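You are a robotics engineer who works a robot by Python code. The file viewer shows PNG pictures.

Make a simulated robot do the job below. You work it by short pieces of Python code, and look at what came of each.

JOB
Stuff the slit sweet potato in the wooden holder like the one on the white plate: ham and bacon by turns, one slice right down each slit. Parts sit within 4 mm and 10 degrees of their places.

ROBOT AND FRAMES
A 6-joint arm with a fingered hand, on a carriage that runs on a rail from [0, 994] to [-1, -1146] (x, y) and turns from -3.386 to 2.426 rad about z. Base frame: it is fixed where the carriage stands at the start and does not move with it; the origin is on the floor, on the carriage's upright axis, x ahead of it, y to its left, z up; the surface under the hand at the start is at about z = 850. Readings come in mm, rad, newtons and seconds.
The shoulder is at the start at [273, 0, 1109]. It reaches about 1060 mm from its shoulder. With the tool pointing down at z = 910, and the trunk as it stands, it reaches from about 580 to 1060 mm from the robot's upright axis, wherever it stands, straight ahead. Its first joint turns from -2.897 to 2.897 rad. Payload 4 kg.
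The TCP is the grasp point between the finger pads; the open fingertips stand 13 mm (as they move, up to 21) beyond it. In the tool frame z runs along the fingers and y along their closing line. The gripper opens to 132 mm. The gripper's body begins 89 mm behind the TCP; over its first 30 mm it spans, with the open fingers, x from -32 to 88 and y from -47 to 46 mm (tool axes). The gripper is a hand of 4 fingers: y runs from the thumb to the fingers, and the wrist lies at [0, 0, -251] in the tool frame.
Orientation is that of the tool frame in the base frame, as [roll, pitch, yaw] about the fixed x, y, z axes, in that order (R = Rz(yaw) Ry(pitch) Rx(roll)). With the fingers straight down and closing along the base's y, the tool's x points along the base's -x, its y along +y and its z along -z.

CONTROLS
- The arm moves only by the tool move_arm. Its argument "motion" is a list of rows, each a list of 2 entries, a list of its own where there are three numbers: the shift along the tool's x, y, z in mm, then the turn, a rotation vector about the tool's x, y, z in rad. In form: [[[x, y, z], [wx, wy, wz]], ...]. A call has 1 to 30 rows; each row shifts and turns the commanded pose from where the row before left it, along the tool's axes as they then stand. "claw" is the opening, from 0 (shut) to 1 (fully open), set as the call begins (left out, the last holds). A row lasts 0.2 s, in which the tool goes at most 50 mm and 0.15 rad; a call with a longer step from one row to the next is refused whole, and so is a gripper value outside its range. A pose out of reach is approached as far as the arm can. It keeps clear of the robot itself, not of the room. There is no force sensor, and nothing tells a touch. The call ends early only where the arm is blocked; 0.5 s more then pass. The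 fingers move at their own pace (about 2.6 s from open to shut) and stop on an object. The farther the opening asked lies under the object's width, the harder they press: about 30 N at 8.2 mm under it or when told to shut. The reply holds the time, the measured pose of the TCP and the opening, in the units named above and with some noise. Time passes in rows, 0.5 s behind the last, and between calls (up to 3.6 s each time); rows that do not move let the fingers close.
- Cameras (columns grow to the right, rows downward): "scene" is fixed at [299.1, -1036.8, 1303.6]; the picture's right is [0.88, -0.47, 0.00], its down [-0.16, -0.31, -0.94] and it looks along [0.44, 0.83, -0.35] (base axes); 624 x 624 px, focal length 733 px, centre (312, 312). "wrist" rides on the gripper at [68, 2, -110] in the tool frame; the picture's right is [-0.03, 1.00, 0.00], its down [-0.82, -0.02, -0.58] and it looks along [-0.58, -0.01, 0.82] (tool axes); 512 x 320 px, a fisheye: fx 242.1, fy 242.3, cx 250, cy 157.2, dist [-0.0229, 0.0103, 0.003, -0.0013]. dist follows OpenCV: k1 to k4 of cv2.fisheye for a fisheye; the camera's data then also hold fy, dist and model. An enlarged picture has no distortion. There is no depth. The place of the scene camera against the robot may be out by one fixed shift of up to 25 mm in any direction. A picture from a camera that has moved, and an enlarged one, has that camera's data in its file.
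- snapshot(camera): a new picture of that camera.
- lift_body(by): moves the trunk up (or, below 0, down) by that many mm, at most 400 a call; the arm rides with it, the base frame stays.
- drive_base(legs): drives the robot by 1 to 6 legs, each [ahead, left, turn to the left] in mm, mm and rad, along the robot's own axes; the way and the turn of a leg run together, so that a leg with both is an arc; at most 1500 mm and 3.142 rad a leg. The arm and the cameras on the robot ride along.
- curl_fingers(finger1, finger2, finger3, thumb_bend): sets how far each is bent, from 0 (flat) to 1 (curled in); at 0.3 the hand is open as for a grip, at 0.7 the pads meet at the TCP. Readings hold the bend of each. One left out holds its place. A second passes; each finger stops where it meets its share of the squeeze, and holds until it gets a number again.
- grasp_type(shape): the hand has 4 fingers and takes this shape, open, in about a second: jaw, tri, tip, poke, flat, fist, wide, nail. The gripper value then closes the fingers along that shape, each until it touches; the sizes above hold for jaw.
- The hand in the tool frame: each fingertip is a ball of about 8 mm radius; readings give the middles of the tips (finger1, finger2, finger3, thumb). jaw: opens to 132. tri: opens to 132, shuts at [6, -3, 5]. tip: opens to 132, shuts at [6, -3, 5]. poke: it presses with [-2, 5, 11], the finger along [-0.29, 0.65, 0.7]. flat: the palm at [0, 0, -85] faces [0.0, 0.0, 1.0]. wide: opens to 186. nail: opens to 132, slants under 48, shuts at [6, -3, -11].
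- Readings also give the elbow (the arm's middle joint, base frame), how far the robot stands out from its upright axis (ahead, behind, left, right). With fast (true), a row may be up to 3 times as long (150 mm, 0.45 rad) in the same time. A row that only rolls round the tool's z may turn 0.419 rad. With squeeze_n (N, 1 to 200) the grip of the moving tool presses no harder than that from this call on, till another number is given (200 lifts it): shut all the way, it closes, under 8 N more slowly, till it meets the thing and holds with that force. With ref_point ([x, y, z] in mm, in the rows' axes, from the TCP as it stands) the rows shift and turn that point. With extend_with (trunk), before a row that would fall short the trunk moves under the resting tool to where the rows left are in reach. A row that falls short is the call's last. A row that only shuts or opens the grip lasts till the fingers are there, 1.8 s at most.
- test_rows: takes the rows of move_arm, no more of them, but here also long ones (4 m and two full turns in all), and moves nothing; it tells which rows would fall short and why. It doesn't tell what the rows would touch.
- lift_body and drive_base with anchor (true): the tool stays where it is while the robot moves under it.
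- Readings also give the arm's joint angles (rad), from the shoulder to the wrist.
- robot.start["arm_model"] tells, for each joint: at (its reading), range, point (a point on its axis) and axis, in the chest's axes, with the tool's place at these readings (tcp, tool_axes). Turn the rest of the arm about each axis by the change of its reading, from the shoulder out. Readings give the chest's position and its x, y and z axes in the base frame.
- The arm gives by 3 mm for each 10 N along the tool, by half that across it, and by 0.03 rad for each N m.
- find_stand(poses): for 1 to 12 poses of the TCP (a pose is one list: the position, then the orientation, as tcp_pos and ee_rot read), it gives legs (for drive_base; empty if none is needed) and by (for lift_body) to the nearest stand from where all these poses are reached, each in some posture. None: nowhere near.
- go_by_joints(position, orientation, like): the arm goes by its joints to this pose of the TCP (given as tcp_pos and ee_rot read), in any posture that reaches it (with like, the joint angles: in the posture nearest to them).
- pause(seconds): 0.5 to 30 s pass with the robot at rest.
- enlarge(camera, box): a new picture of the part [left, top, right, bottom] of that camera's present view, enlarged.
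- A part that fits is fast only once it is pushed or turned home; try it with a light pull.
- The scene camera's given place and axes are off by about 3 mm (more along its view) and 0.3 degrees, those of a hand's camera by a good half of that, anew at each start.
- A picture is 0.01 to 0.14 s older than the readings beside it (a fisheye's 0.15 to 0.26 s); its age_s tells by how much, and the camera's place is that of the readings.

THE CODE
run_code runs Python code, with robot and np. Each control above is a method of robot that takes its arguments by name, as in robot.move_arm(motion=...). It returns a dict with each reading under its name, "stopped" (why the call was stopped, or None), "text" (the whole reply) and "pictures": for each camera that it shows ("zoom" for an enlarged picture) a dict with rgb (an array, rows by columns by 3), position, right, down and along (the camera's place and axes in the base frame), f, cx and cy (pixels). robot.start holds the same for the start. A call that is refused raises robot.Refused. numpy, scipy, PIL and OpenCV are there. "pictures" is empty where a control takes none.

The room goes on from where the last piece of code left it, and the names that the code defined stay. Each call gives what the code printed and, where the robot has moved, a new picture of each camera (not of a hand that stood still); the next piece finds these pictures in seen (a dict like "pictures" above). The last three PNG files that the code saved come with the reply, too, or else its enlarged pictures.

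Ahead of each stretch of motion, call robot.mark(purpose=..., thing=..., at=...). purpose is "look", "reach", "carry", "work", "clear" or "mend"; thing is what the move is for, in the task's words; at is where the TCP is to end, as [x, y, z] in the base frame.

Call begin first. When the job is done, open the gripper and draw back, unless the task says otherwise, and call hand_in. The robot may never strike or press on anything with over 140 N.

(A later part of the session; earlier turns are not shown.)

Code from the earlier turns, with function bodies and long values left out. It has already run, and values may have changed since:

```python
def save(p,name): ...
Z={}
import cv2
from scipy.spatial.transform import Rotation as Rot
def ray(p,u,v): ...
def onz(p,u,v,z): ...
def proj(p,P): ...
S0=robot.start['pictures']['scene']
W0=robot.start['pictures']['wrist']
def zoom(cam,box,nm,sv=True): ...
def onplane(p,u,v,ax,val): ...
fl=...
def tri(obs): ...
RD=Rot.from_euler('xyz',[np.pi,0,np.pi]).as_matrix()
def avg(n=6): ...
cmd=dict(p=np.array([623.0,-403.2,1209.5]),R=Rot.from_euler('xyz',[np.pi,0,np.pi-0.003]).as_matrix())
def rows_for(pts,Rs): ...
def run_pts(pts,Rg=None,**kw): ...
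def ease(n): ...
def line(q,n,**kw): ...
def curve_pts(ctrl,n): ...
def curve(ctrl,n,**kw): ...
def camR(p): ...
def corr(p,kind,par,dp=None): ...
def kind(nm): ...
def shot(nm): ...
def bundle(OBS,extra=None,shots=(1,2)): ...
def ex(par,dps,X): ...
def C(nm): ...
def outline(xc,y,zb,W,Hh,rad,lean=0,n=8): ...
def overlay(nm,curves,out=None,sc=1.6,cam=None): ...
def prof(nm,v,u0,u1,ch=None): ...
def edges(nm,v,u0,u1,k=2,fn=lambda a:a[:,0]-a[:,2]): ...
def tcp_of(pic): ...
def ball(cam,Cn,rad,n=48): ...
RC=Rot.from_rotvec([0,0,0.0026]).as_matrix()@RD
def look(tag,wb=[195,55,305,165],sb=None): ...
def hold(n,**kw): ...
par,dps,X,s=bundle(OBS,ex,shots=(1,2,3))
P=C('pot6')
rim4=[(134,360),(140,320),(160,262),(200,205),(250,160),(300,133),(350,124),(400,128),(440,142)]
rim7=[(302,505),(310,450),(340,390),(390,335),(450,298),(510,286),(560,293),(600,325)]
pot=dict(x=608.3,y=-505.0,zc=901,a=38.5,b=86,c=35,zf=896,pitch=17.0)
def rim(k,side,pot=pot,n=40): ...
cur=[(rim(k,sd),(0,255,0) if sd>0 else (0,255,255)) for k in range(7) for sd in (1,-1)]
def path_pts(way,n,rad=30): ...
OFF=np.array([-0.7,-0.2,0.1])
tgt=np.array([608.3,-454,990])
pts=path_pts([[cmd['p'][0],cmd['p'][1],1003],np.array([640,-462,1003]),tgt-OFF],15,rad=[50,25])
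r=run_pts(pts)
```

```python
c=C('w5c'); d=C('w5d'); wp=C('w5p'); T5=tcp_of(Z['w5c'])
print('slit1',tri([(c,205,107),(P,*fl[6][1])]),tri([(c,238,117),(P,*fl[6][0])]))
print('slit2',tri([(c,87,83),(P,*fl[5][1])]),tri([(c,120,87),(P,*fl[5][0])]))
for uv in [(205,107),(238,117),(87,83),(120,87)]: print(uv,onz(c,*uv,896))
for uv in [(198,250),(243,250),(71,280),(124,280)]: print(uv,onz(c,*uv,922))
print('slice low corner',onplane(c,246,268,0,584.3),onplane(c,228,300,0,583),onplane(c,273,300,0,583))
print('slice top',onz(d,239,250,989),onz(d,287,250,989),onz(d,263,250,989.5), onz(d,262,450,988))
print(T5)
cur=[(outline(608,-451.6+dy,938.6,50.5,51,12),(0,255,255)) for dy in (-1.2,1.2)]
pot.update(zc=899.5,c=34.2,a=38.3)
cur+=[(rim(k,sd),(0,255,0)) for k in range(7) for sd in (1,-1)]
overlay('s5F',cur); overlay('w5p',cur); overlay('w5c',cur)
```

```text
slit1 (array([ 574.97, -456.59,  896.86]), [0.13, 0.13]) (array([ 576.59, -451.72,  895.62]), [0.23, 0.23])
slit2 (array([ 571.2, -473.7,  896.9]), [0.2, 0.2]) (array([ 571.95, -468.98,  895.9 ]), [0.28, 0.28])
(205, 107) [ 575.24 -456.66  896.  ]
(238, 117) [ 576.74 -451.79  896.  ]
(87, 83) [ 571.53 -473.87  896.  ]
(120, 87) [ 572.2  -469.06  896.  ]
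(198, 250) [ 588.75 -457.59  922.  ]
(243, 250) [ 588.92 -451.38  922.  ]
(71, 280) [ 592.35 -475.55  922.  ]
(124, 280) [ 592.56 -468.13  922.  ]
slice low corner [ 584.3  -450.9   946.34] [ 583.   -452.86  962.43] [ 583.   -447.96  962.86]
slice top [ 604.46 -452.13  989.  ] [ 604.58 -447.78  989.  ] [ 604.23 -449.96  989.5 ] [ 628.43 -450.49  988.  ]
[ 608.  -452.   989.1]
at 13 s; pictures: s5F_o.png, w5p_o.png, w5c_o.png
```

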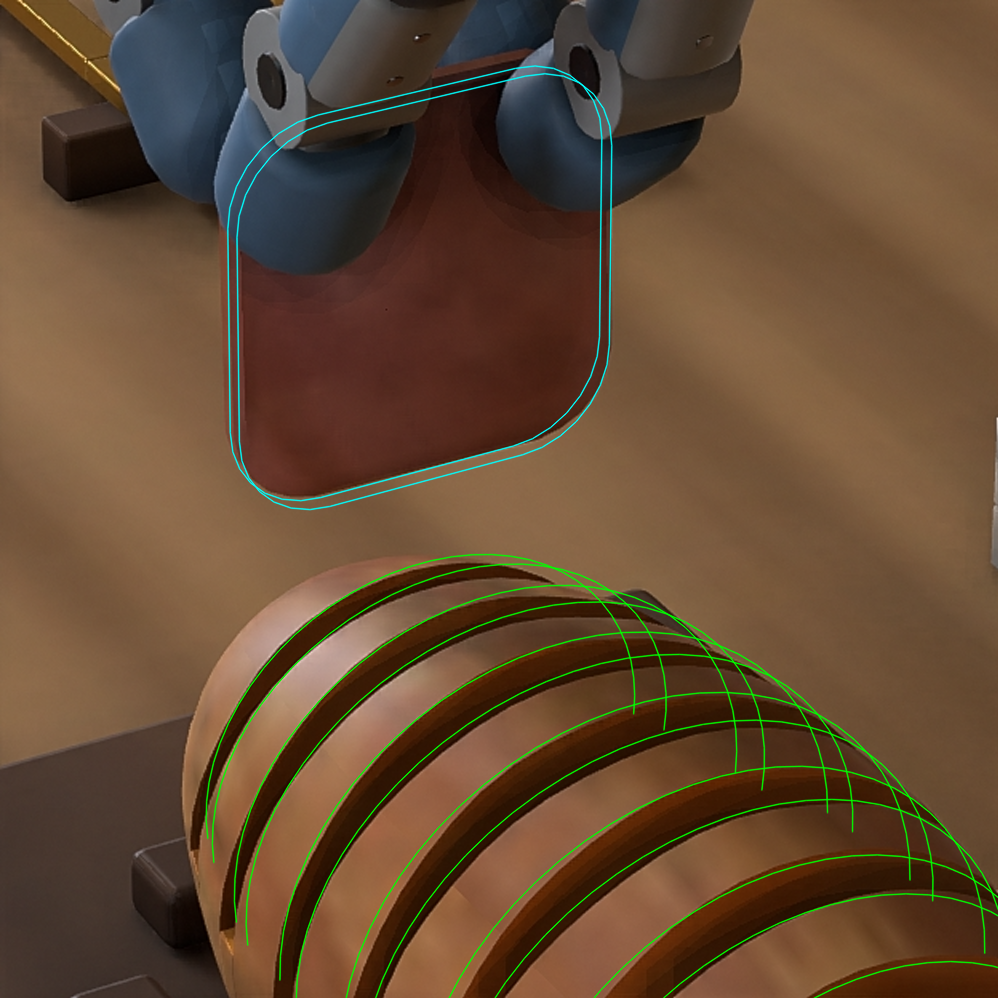

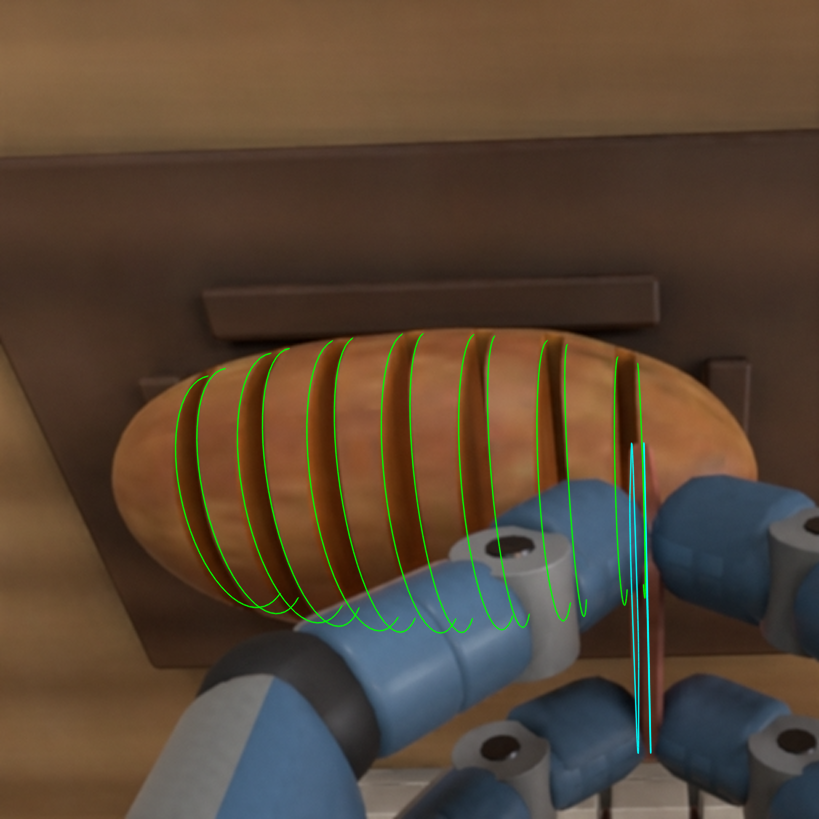

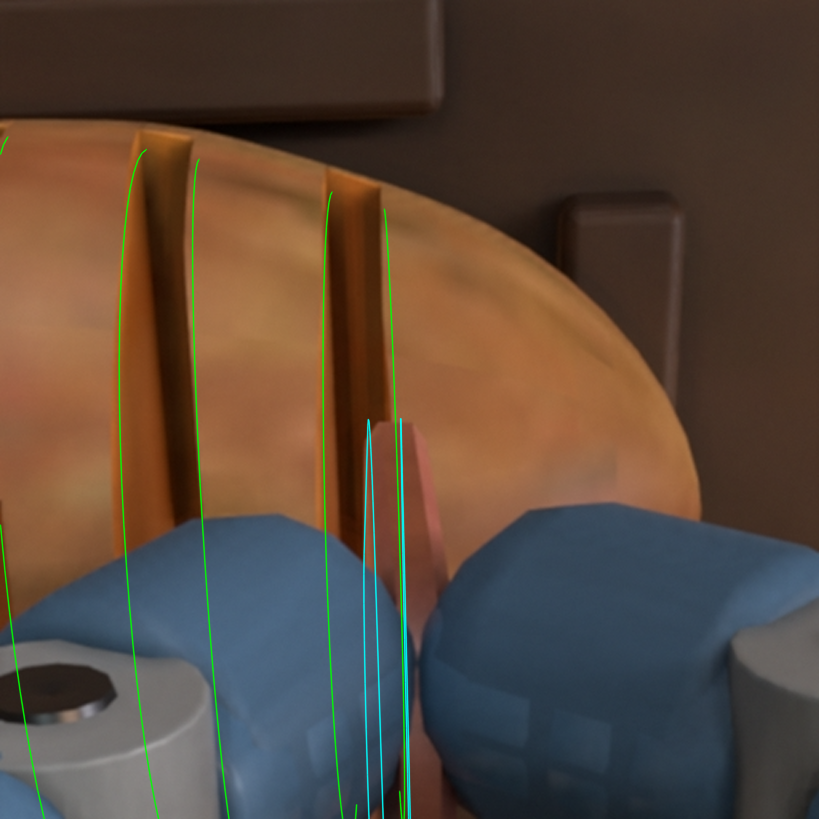

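```python
print(onz(d,228,250,945))
SL=[-454.3-17.05*k for k in range(7)]; PX=608.7
def align(bot,goal,lean=0.,yaw=0.,Tn=None):
    """bot: measured middle of the slice's bottom edge; goal: where it is to go; lean/yaw measured"""
    Q=Rot.from_rotvec([lean,0,-yaw]).as_matrix()
    Tnew=np.array(goal)+Q@(Tn-np.array(bot))
    return cmd['p']+(Tnew-Tn), Q@cmd['R']
q,Rg=align([608,-451.5,939.3],[PX,SL[0],930.5],0.03,-0.02,T5)
print(q)
r=line(q,4,Rg=Rg)
look('6c',wb=[210,35,295,120],sb=[265,385,369,489]); zoom('wrist',[210,95,295,180],'w6d')
print(Z['w6c']['position'],Z['w6c']['right']*1000,Z['w6c']['along']*1000)
```

```text
[ 630.18 -454.34  945.  ]
[ 609.72 -458.09  981.06]
t 13.7 cmd [ 609.72 -458.09  981.06] tcp [610.8, -456.9, 981.8] rot err mrad [28.67 -5.63 25.68] w 0.0 stopped None
tcp(cam) [ 609.4 -462.1  980.7]
[ 541.2 -460.1 1091.1] [  1.3 999.5  30.3] [ 581.1   23.9 -813.4]
at 14 s; pictures: scene, wrist, w6c.png, s6c.png, w6d.png
```

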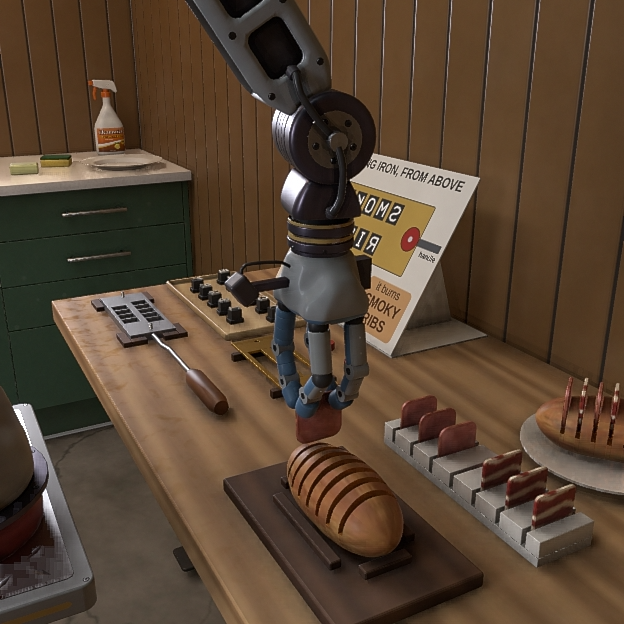

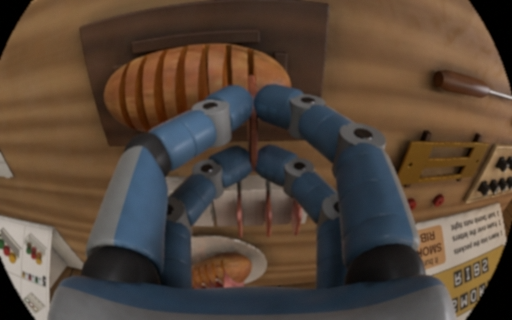

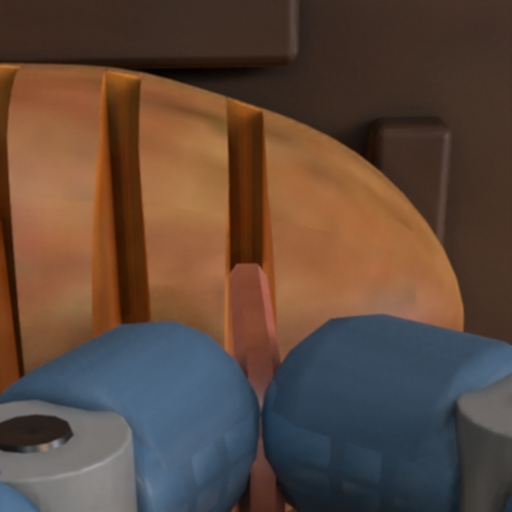

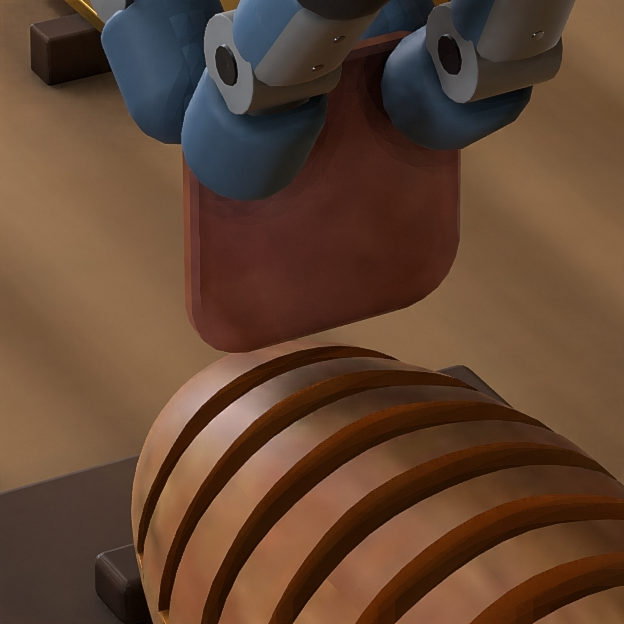

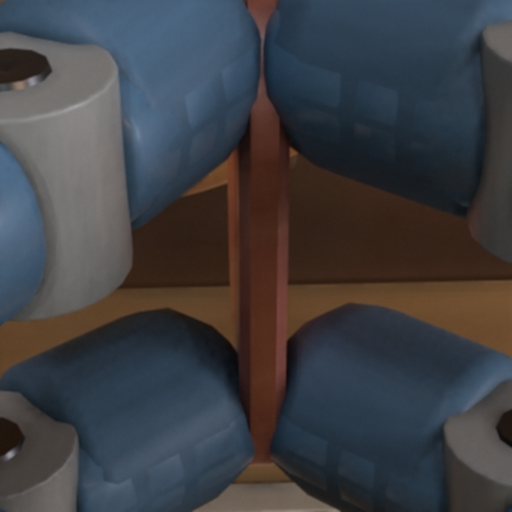

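```python
CR0=RD.T@camR(W0)   # camera axes in the tool frame (start pose)
def toolR(pic): 
    U,_,Vt=np.linalg.svd(camR(pic)@CR0.T); return U@Vt
def tcp_of(pic): return pic['position']-toolR(pic)@np.array([68.2,2.0,-110.4])
c=C('w6c'); d=C('w6d'); T6=tcp_of(Z['w6c']); print(T6,Rot.from_matrix(toolR(Z['w6c'])@RD.T).as_rotvec()*1000)
for uv in [(227,98),(263,110),(104,72),(140,76)]: print(uv,onz(c,*uv,896))
for uv in [(225,280),(275,280)]: print(uv,onz(c,*uv,923))
print('slice low corner',onplane(c,246,268,0,585.3))
print('slice top',onz(d,263,250,981), onz(d,262,450,979.5),'far bottom left face',onz(d,228,250,936.5))
cur=[(outline(608.9,-454.3+dy,931,50.5,51,12),(0,255,255)) for dy in (-1.2,1.2)]
overlay('s6c',cur)
```

```text
[ 609.99 -457.12  981.09] [30.5  -5.45 23.61]
(227, 98) [ 574.74 -456.33  896.  ]
(263, 110) [ 576.34 -451.2   896.  ]
(104, 72) [ 571.3  -473.54  896.  ]
(140, 76) [ 571.83 -468.53  896.  ]
(225, 280) [ 592.13 -457.31  923.  ]
(275, 280) [ 592.2  -450.67  923.  ]
slice low corner [ 585.3  -455.13  941.01]
slice top [ 606.14 -454.91  981.  ] [ 630.5  -454.75  979.5 ] far bottom left face [ 632.31 -457.22  936.5 ]
at 14 s; pictures: s6c_o.png
```

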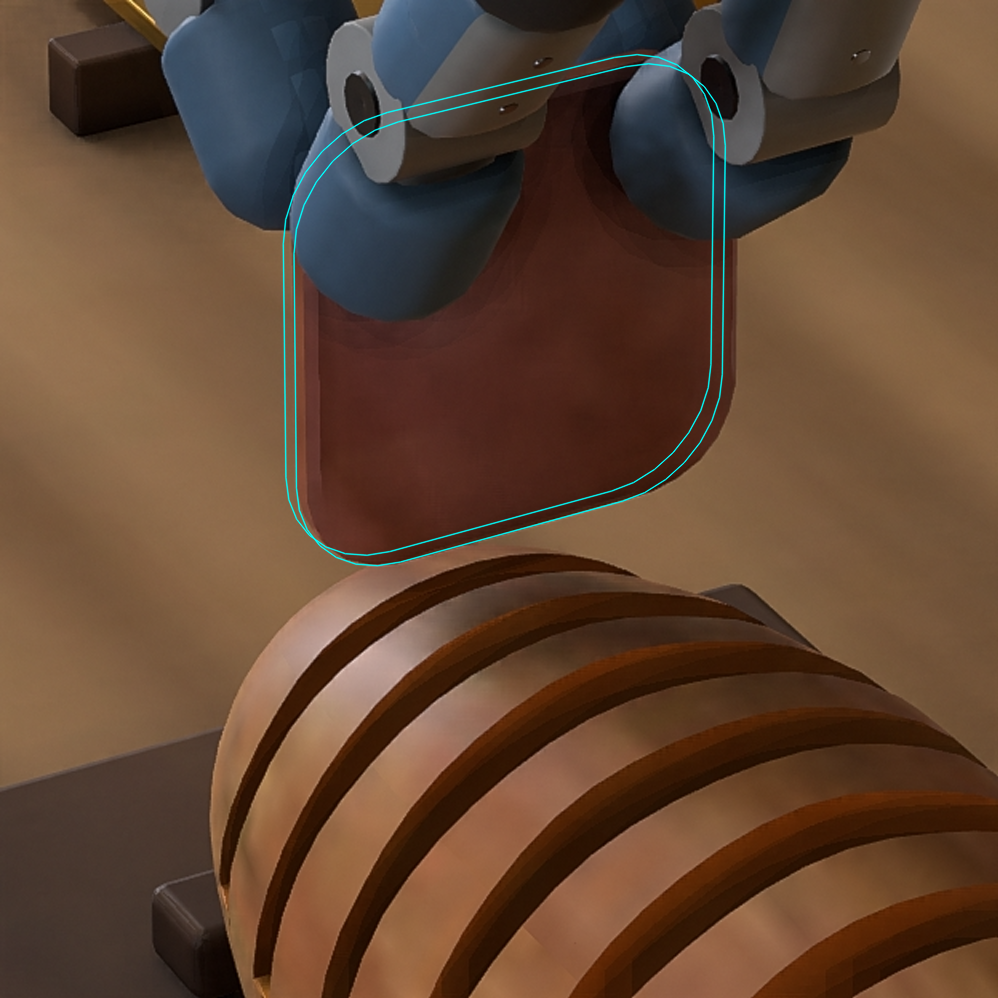

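```python
def insert(dx,dy,dz,n=7):
    p0=cmd['p'].copy(); e=ease(n)
    pts=[p0+np.array([dx*min(1,(i+1)/1.0),dy*min(1,(i+1)/1.0),dz*e[i]]) for i in range(n)]
    return run_pts(pts)
r=insert(-0.9,1.1,-34.4)
look('7c',wb=[210,35,295,120],sb=[265,405,369,509])
cur=[(outline(608.7,-454.3+dy,896.3,50.5,51,12),(0,255,255)) for dy in (-1.2,1.2)]
overlay('s7c',cur); print(r['fingertips'])
```

```text
t 15.4 cmd [ 608.82 -456.99  946.66] tcp [608.8, -457.3, 947.5] rot err mrad [28.67 -5.63 25.68] w 0.0 stopped None
tcp(cam) [ 609.23 -456.34  945.71]
[[17.8, 9.0, 5.0], [-17.8, 7.7, 4.8], [-18.0, -6.9, 4.5], [18.5, -6.8, 4.6]]
at 15 s; pictures: scene, wrist, w7c.png, s7c.png, s7c_o.png
```

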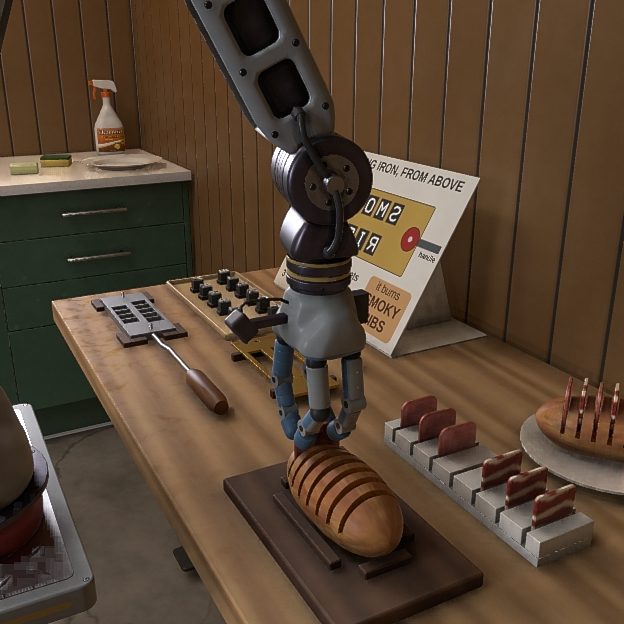

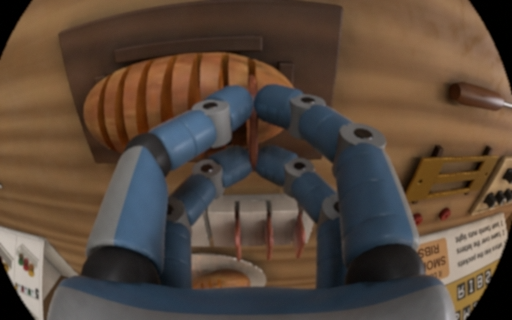

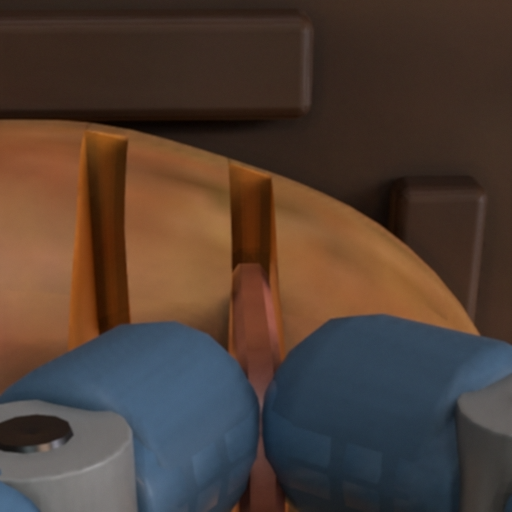

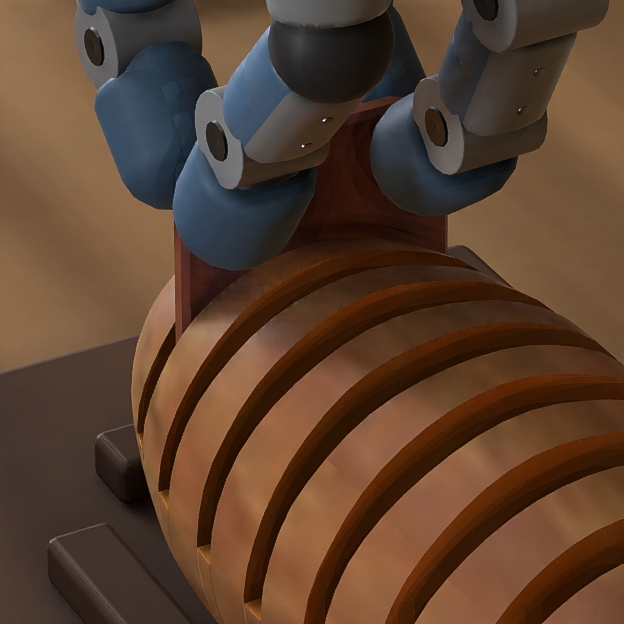

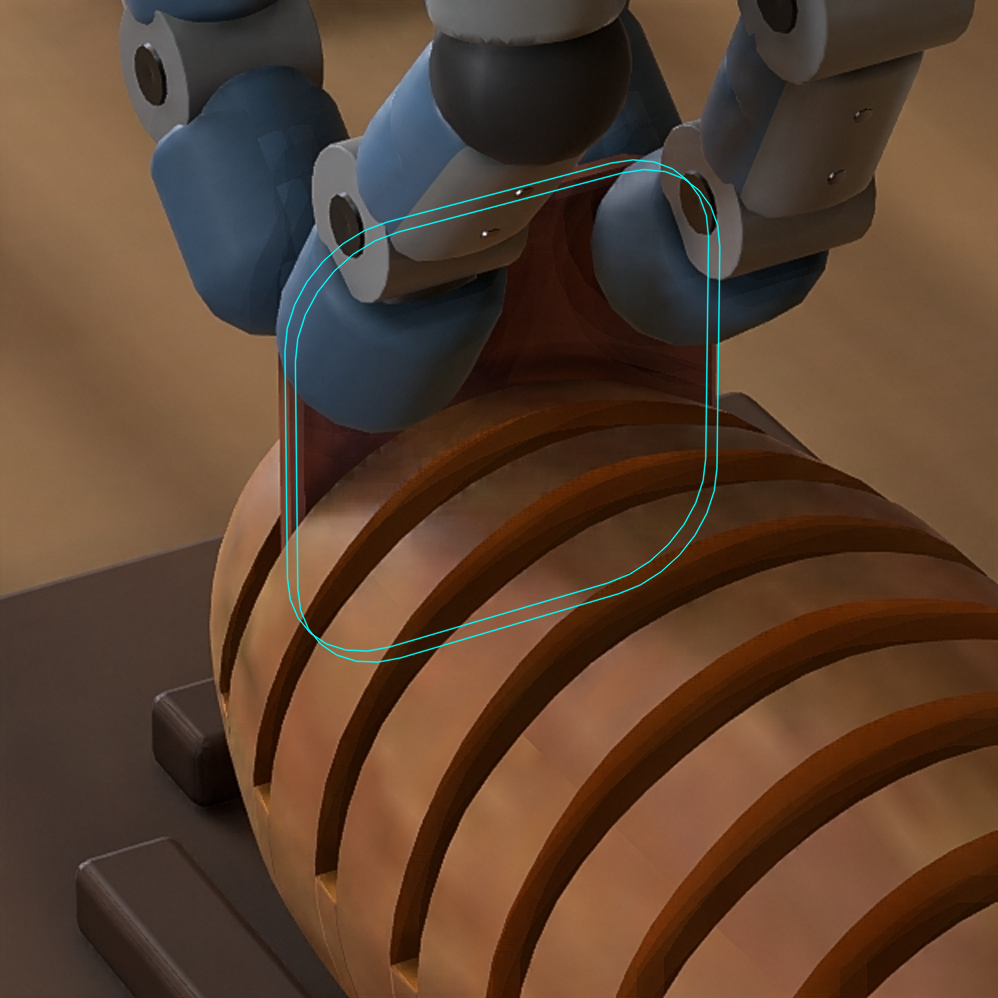

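```python
slots=[-396.7-36*k for k in range(7)]
robot.mark(purpose='clear',thing='ham slice in the first slit',at=[609,-456,975])
r=hold(1,claw=0.135)
RG=Rot.from_rotvec([0,0,0.02]).as_matrix()@RC
def to_rack(k,n=13,up=985):
    tgt=np.array([777.8,slots[k]-2.0,931.0]); q=tgt-np.array([-0.8,-0.2,0])
    p0=cmd['p']; top=max(up,p0[2]+18)
    pts=path_pts([[p0[0],p0[1],top],[q[0]-8,q[1],top-8],q],n,rad=[16,45])
    return run_pts(pts,Rg=RG)
robot.mark(purpose='reach',thing='bacon slice in the rack',at=[777.8,slots[4]-2,911])
r=to_rack(4)
look('8c',wb=[205,55,295,165]); zoom('scene',[265,405,369,509],'s8p')
cur=[(outline(608.7,-454.3+dy,896.3,50.5,51,12),(0,255,255)) for dy in (-1.2,1.2)]
overlay('s8p',cur)
```

```text
t 16.8 tcp [608.9, -457.3, 947.7] w 18.2 tips [[18.2, 16.4, 4.8], [-18.4, 16.9, 4.7], [-18.0, -16.7, 4.9], [17.7, -16.8, 4.9]] None
t 19.9 cmd [ 778.6 -542.5  931. ] tcp [777.4, -541.8, 930.0] rot err mrad [ 4.59  0.05 22.59] w 18.1 stopped None
tcp(cam) [ 777.74 -542.19  929.71]
at 20 s; pictures: scene, wrist, w8c.png, s8p.png, s8p_o.png
```

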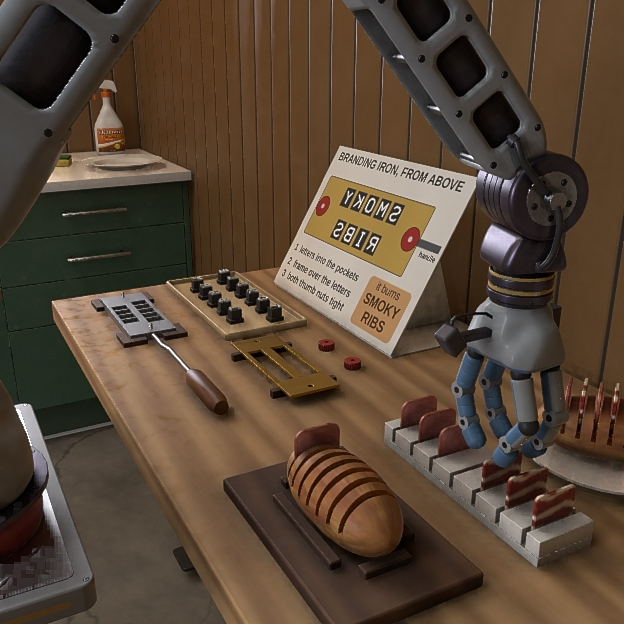

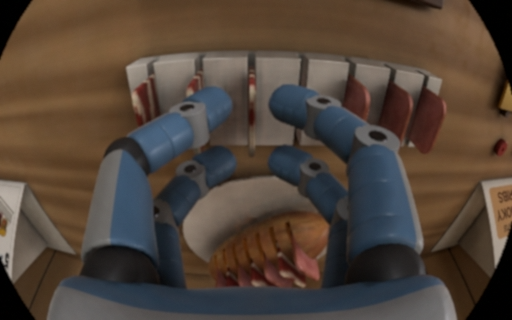

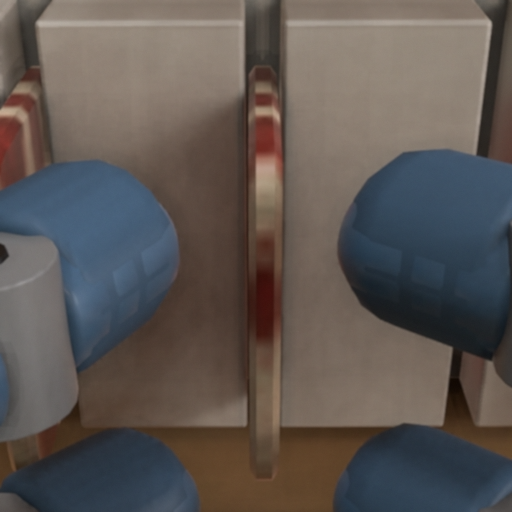

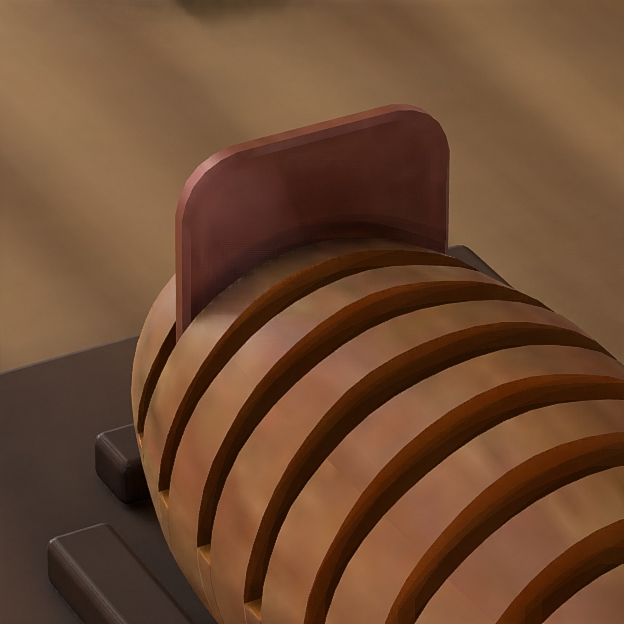

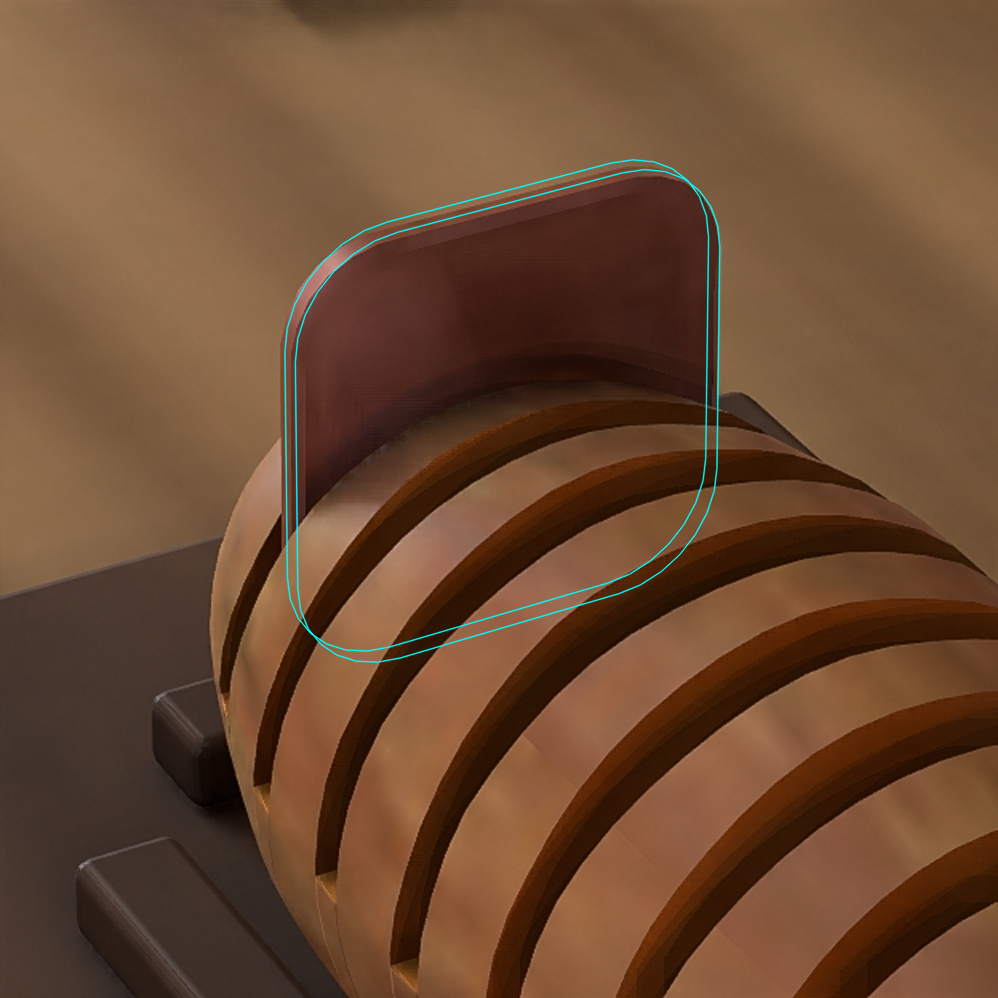

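```python
def slice_top_y(nm,z=911.0,rows=(170,220,270,320,370,420),u0=225,u1=305):
    c=C(nm); im=np.asarray(Z[nm]['rgb']).astype(float); out=[]
    for v in rows:
        a=im[v-4:v+5,u0:u1].mean(0); sat=(a[:,0]-a[:,2])/(a[:,0]+a[:,2]+1)
        base=np.median(np.r_[sat[:8],sat[-8:]]); pk=np.percentile(sat,85); m=np.where(sat>(base+pk)/2)[0]
        if len(m)<5 or pk-base<0.04: continue
        out.append(np.r_[onz(c,u0+(m[0]+m[-1])/2,v,z),m[-1]-m[0]])
    return np.array(out)
print(slice_top_y('w8c')); print(onz(C('w8c'),266,250,911))
```

```text
[[ 753.79 -541.03  911.     40.  ]
 [ 760.32 -542.23  911.     57.  ]
 [ 767.24 -541.33  911.     27.  ]
 [ 774.59 -541.05  911.     29.  ]
 [ 782.39 -542.44  911.     43.  ]
 [ 790.71 -540.94  911.     32.  ]]
[ 764.43 -540.61  911.  ]
at 20 s; pictures: none, as the robot has not moved
```

```python
def grasp(ys,Tn,zt=911.4,xs=777.8,po=2.0):
    r=line(cmd['p']+np.array([xs,ys-po,zt])-Tn,4)
    r=hold(1,claw=0.0,squeeze_n=12)
    pic=r['pictures'].get('wrist') or robot.snapshot(camera='wrist')['pictures']['wrist']
    print('grasp T',tcp_of(pic)); return r
r=grasp(-540.7,tcp_of(Z['w8c']))
look('9F',wb=[170,60,340,200],sb=[450,410,554,514])
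```

```text
t 20.9 cmd [ 778.66 -543.01  912.69] tcp [780.4, -542.4, 913.7] rot err mrad [ 4.59  0.05 22.59] w 18.1 stopped None
t 22.2 tcp [780.2, -542.5, 913.5] w 0.7 tips [[17.7, 9.4, 4.8], [-18.8, 8.5, 3.6], [-17.0, -6.7, 4.6], [18.2, -7.2, 4.8]] None
grasp T [ 779.56 -541.64  911.94]
tcp(cam) [ 779.56 -541.64  911.94]
at 22 s; pictures: scene, wrist, w9F.png, s9F.png
```

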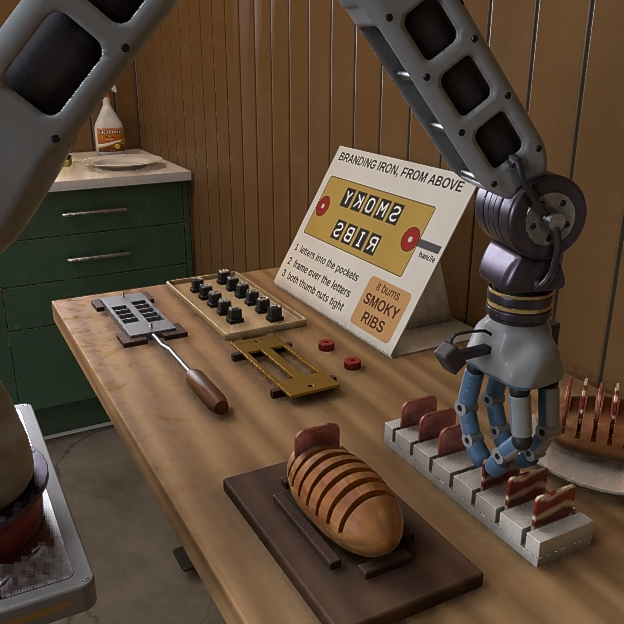

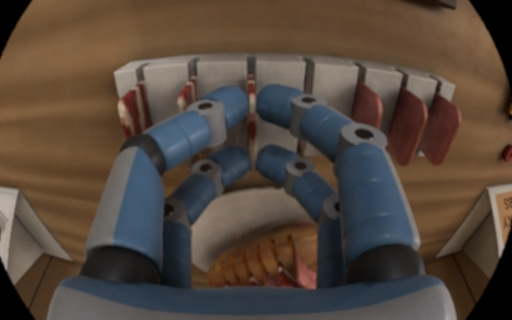

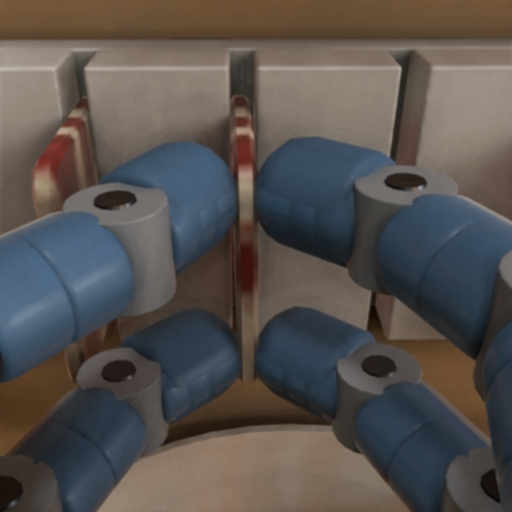

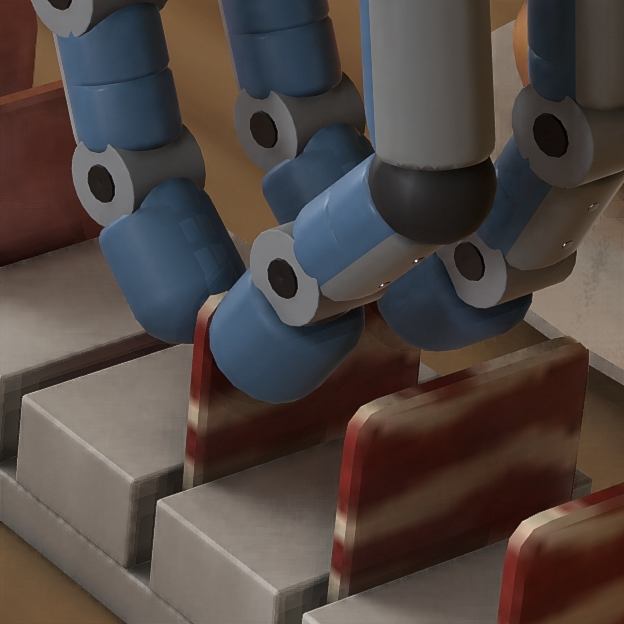

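```python
def carry(k,Tg,name,n=14,xs=777.8,ys=None,zb=936.5,Rg=None):
    # Tg: measured TCP at the grasp; the slice's bottom middle was at (xs,ys,860.4)
    rel=Tg-np.array([xs,ys,860.4]); G['rel']=rel
    q=np.array([PX,SL[k],zb])+rel-np.array([0,0.6,-0.3]); p0=cmd['p']; top=q[2]+14
    mid=q+(p0-q)*0.16; mid[2]=top
    pts=path_pts([[p0[0],p0[1],top],mid,q],n,rad=[42,22])
    robot.mark(purpose='carry',thing=name,at=[float(q[0]),float(q[1]),960.0])
    return run_pts(pts,Rg=Rg)
G={}
def hover_look(tag,k):
    zoom('wrist',[210,35,295,120],'w%sc'%tag); zoom('wrist',[210,95,295,180],'w%sd'%tag)
    uv=proj(corr(S0,'s',par),[PX,SL[k],948])[0]; u,v=int(uv[0]),int(uv[1])
    zoom('scene',[u-52,v-52,u+52,v+52],'s%sc'%tag,sv=False)
    T=tcp_of(Z['w%sc'%tag]); print('T',T,'rot',Rot.from_matrix(toolR(Z['w%sc'%tag])@RD.T).as_rotvec()*1000)
    b=T-G['rel']; print('predicted bottom',b)
    cur=[(outline(b[0],b[1]+dy,b[2],50.5,51,12 if k%2==0 else 5),(0,255,255)) for dy in (-1.2,1.2)]
    overlay('s%sc'%tag,cur); return T,b
r=carry(1,tcp_of(Z['w9F']),'bacon slice to the second slit',ys=-540.5)
T,b=hover_look('10',1); print(r['fingertips'])
```

```text
t 25.5 cmd [ 610.46 -473.09  988.34] tcp [611.3, -470.3, 989.4] rot err mrad [ 2.6  -0.97 22.59] w 0.0 stopped None
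T [ 610.15 -472.04  989.02] rot [ 2.1  -4.74 22.31]
predicted bottom [ 608.39 -470.9   937.48]
[[17.9, 7.7, 5.2], [-17.8, 8.2, 3.3], [-18.2, -6.4, 5.4], [18.2, -7.2, 4.8]]
at 26 s; pictures: scene, wrist, w10c.png, w10d.png, s10c_o.png
```

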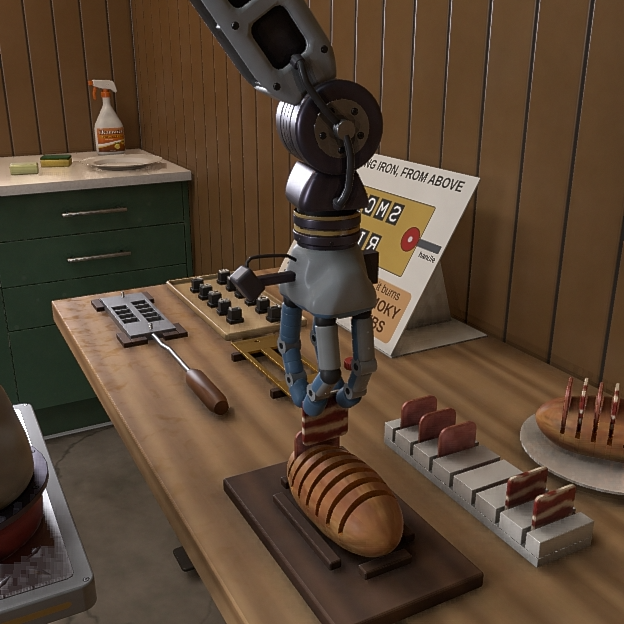

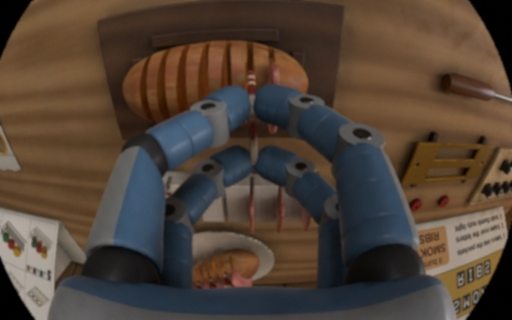

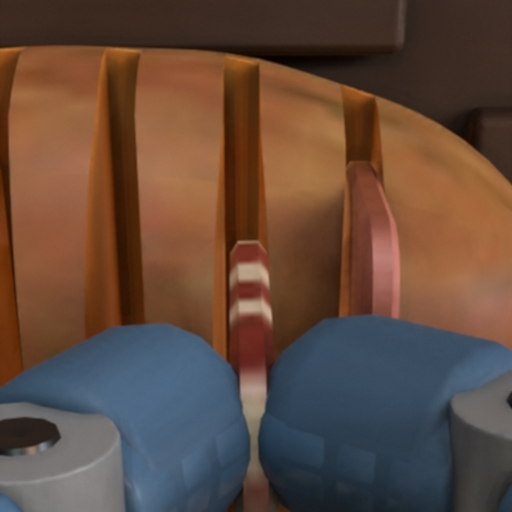

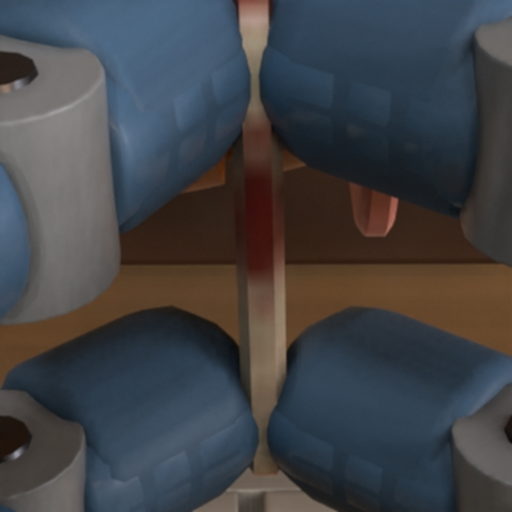

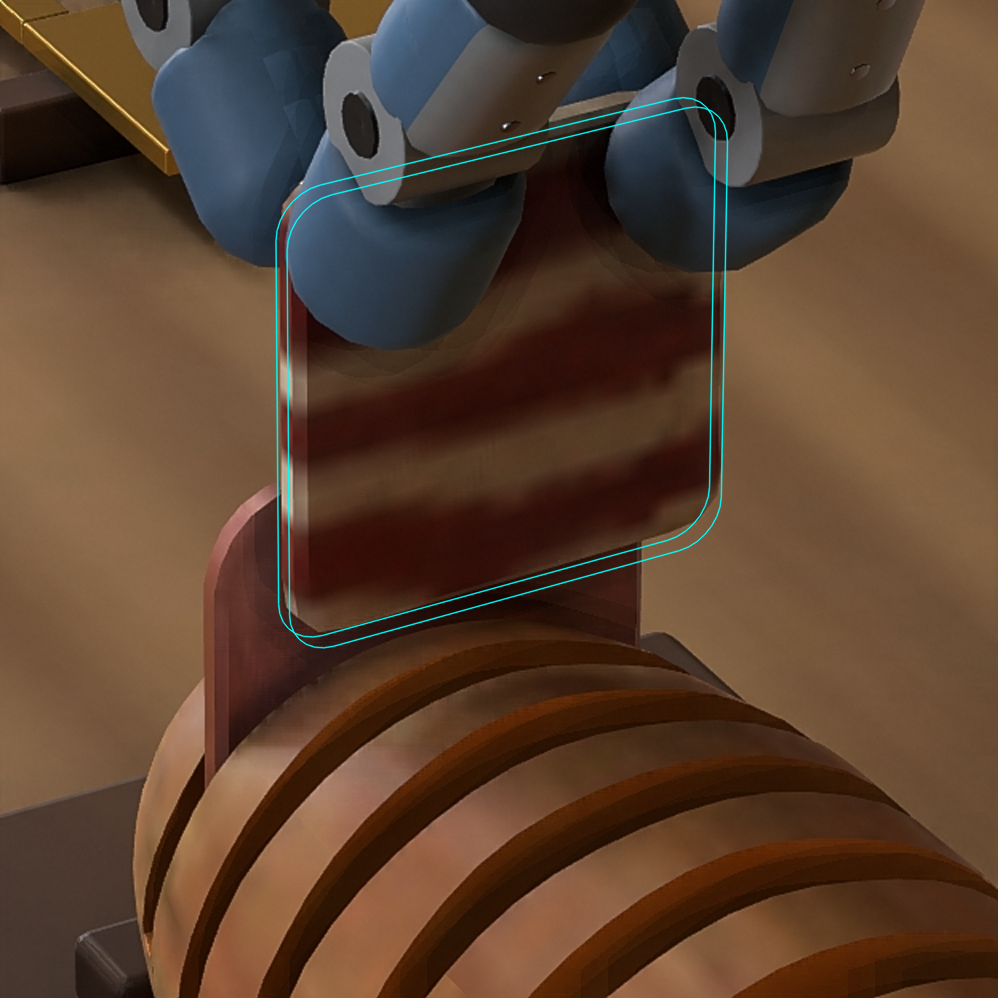

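```python
def meas(tag,b,fl_,mouth,low,mid,top1,top2):
    c=C('w%sc'%tag); d=C('w%sd'%tag)
    f=[onz(c,*uv,896) for uv in fl_]; m=[onz(c,*uv,926) for uv in mouth]
    print('floor',f[0],f[1],'mid',(f[0][1]+f[1][1])/2); print('mouth',m[0],m[1],'mid',(m[0][1]+m[1][1])/2)
    print('low',onplane(c,*low,0,b[0]-24.8),'mid',onplane(c,*mid,0,b[0]-25.2))
    print('top',onz(d,*top1,b[2]+51),onz(d,*top2,b[2]+50.5))
meas('10',b,[(224,55),(259,62)],[(214,300),(268,250)],(248.5,246),(251,330),(260.5,250),(264,440))
```

```text
floor [ 570.53 -474.07  896.  ] [ 571.45 -468.99  896.  ] mid -471.529757990528
mouth [ 596.49 -475.45  926.  ] [ 589.79 -468.08  926.  ] mid -471.7649263553528
low [ 583.59 -470.84  946.49] mid [ 583.19 -470.8   977.08]
top [ 606.53 -470.04  988.48] [ 628.88 -469.56  987.98]
at 26 s; pictures: none, as the robot has not moved
```

```python
SL=[-454.2-17.2*k for k in range(7)]
def wrist_now(r): return r['pictures'].get('wrist') or robot.snapshot(camera='wrist')['pictures']['wrist']
def put(k,pic,bot,ysl,lean,yaw,zmouth,zT=960.3):
    T=tcp_of(pic); bot=np.array(bot,float); loc=toolR(pic).T@(bot-T)
    q,Rg=align(bot,[PX,ysl,zmouth],lean,yaw,T)
    r=line(q,3,Rg=Rg); p2=wrist_now(r); T2=tcp_of(p2); b2=T2+toolR(p2)@loc
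    dR=Rot.from_matrix(toolR(p2)@toolR(pic).T).as_rotvec()
    print('bottom at mouth',b2,'lean',lean-dR[0],'yaw',yaw+dR[2])
    dy=ysl-b2[1]; dx=PX-b2[0]
    if abs(dy)>1.8: print('not inserted'); return r
    r=insert(0.6*dx,0.8*dy,zT-T2[2],n=6); p3=wrist_now(r); T3=tcp_of(p3); print('T',T3,'bottom',T3+toolR(p3)@loc,r['fingertips'])
    return r
def in_look(tag,k):
    zoom('wrist',[210,35,295,120],'w%sc'%tag)
    uv=proj(corr(S0,'s',par),[PX,SL[k],942])[0]; u,v=int(uv[0]),int(uv[1])
    zoom('scene',[u-52,v-52,u+52,v+52],'s%sc'%tag)
r=put(1,Z['w10c'],[609.1,-470.15,938.3],-471.6,0.0,0.025,934.0)
in_look('11',1)
```

```text
t 26.4 cmd [ 610.01 -474.56  984.04] tcp [610.2, -474.6, 984.5] rot err mrad [ 3.59 -0.   -1.59] w 0.0 stopped None
bottom at mouth [ 608.76 -472.15  933.06] lean -0.0006070011127546259 yaw -0.00011115068025811456
t 27.9 cmd [ 609.97 -474.13  960.56] tcp [610.5, -473.3, 960.5] rot err mrad [ 3.59 -0.   -1.59] w 0.0 stopped None
T [ 611.17 -473.41  959.62] bottom [ 610.1  -471.43  908.91] [[17.9, 7.7, 5.2], [-17.8, 8.2, 3.3], [-18.2, -6.4, 5.4], [18.2, -7.2, 4.8]]
at 28 s; pictures: scene, wrist, w11c.png, s11c.png
```

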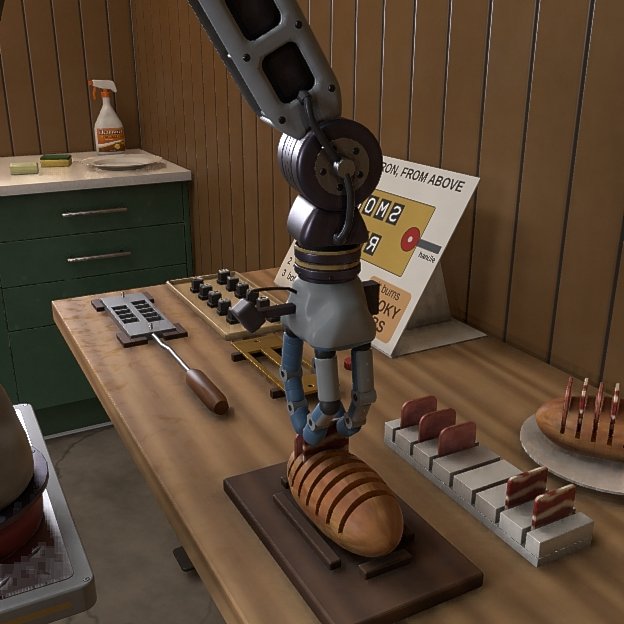

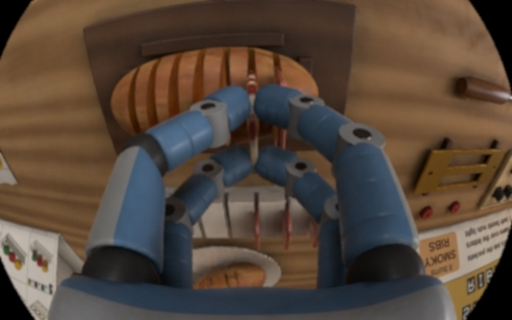

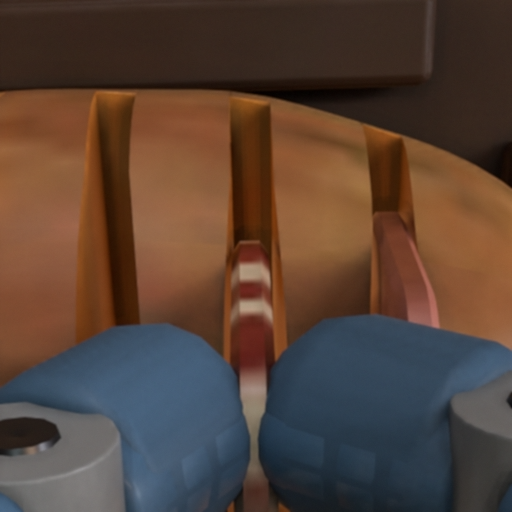

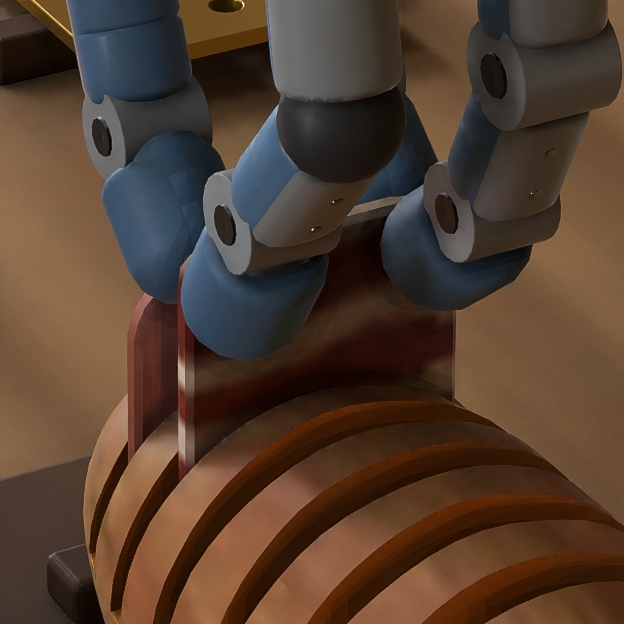

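```python
def xedges(nm,y,z,span=9):
    """x of the two side silhouettes of a slice in a scene zoom, at height z"""
    c=C(nm); im=cv2.GaussianBlur(np.asarray(Z[nm]['rgb']).astype(np.float32),(0,0),0.8); out=[]
    for x0,dy in ((PX-25.25,1.2),(PX+25.25,-1.2)):
        xs=x0+np.arange(-span,span,0.1); acc=0
        for zz in z:
            uv=proj(c,np.stack([xs,np.full_like(xs,y+dy),np.full_like(xs,zz)],1)).astype(np.float32)
            acc=acc+cv2.remap(im,uv[None,:,0],uv[None,:,1],cv2.INTER_LINEAR)[0]
        g=np.linalg.norm(np.gradient(acc/len(z),axis=0),axis=1)
        pk=[i for i in range(1,len(g)-1) if g[i]>g[i-1] and g[i]>=g[i+1] and g[i]>0.3*g.max()]
        out.append([(round(float(xs[i]),1),round(float(g[i]),1)) for i in pk])
    return out
print(xedges('s11c',-471.6,np.arange(932,940,1.0),5))
print(xedges('s8p',-454.2,np.arange(926,933,1.0),5))
```

```text
[[(583.5, 36.0), (584.8, 19.5), (586.4, 15.3)], [(633.8, 6.9), (634.4, 12.8)]]
[[(582.9, 11.8), (584.1, 8.4), (585.9, 5.4)], [(633.4, 6.0), (634.0, 18.9)]]
at 28 s; pictures: none, as the robot has not moved
```

```python
RG=Rot.from_rotvec([0,0,0.005]).as_matrix()@RC
def to_rack(k,n=13,up=985):
    tgt=np.array([777.8,slots[k]-1.6,931.0]); q=tgt-np.array([0.0,0.2,-0.3])
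    p0=cmd['p']; top=max(up,p0[2]+22)
    pts=path_pts([[p0[0],p0[1],top],[q[0]-8,q[1],top-8],q],n,rad=[14,45])
    return run_pts(pts,Rg=RG,claw=0.135)
def pot_look(tag,n):
    uv=proj(corr(S0,'s',par),[PX,SL[n-1]+8,935])[0]; u,v=int(uv[0]),int(uv[1])
    zoom('scene',[u-52,v-52,u+52,v+52],'s%sp'%tag,sv=False)
    cur=[(outline(608.6,SL[k]+1.2,895.7,50.8,51,12 if k%2==0 else 5),(0,255,255)) for k in range(max(0,n-2),n)]
    overlay('s%sp'%tag,cur); print(xedges('s%sp'%tag,SL[n-1],np.arange(928,935,1.0),6))
robot.mark(purpose='clear',thing='bacon slice in the second slit',at=[610,-473,982])
r=hold(1,claw=0.08)
robot.mark(purpose='reach',thing='ham slice in the rack',at=[777.8,slots[2]-1.6,911])
r=to_rack(2)
look('12c',wb=[205,55,295,165]); pot_look('12',2)
```

```text
t 29.2 tcp [610.5, -473.4, 960.7] w 11.0 tips [[18.1, 13.2, 5.6], [-17.9, 14.6, 5.2], [-18.1, -13.5, 5.5], [17.3, -13.3, 5.9]] None
t 32.2 cmd [ 777.8 -470.5  931.3] tcp [778.6, -469.1, 931.5] rot err mrad [2.59 1.01 6.59] w 17.7 stopped None
tcp(cam) [ 779.06 -470.9   931.27]
[[(585.1, 8.3), (586.5, 8.4), (588.0, 6.8)], [(635.8, 9.0), (636.4, 16.7)]]
at 32 s; pictures: scene, wrist, w12c.png, s12p_o.png
```

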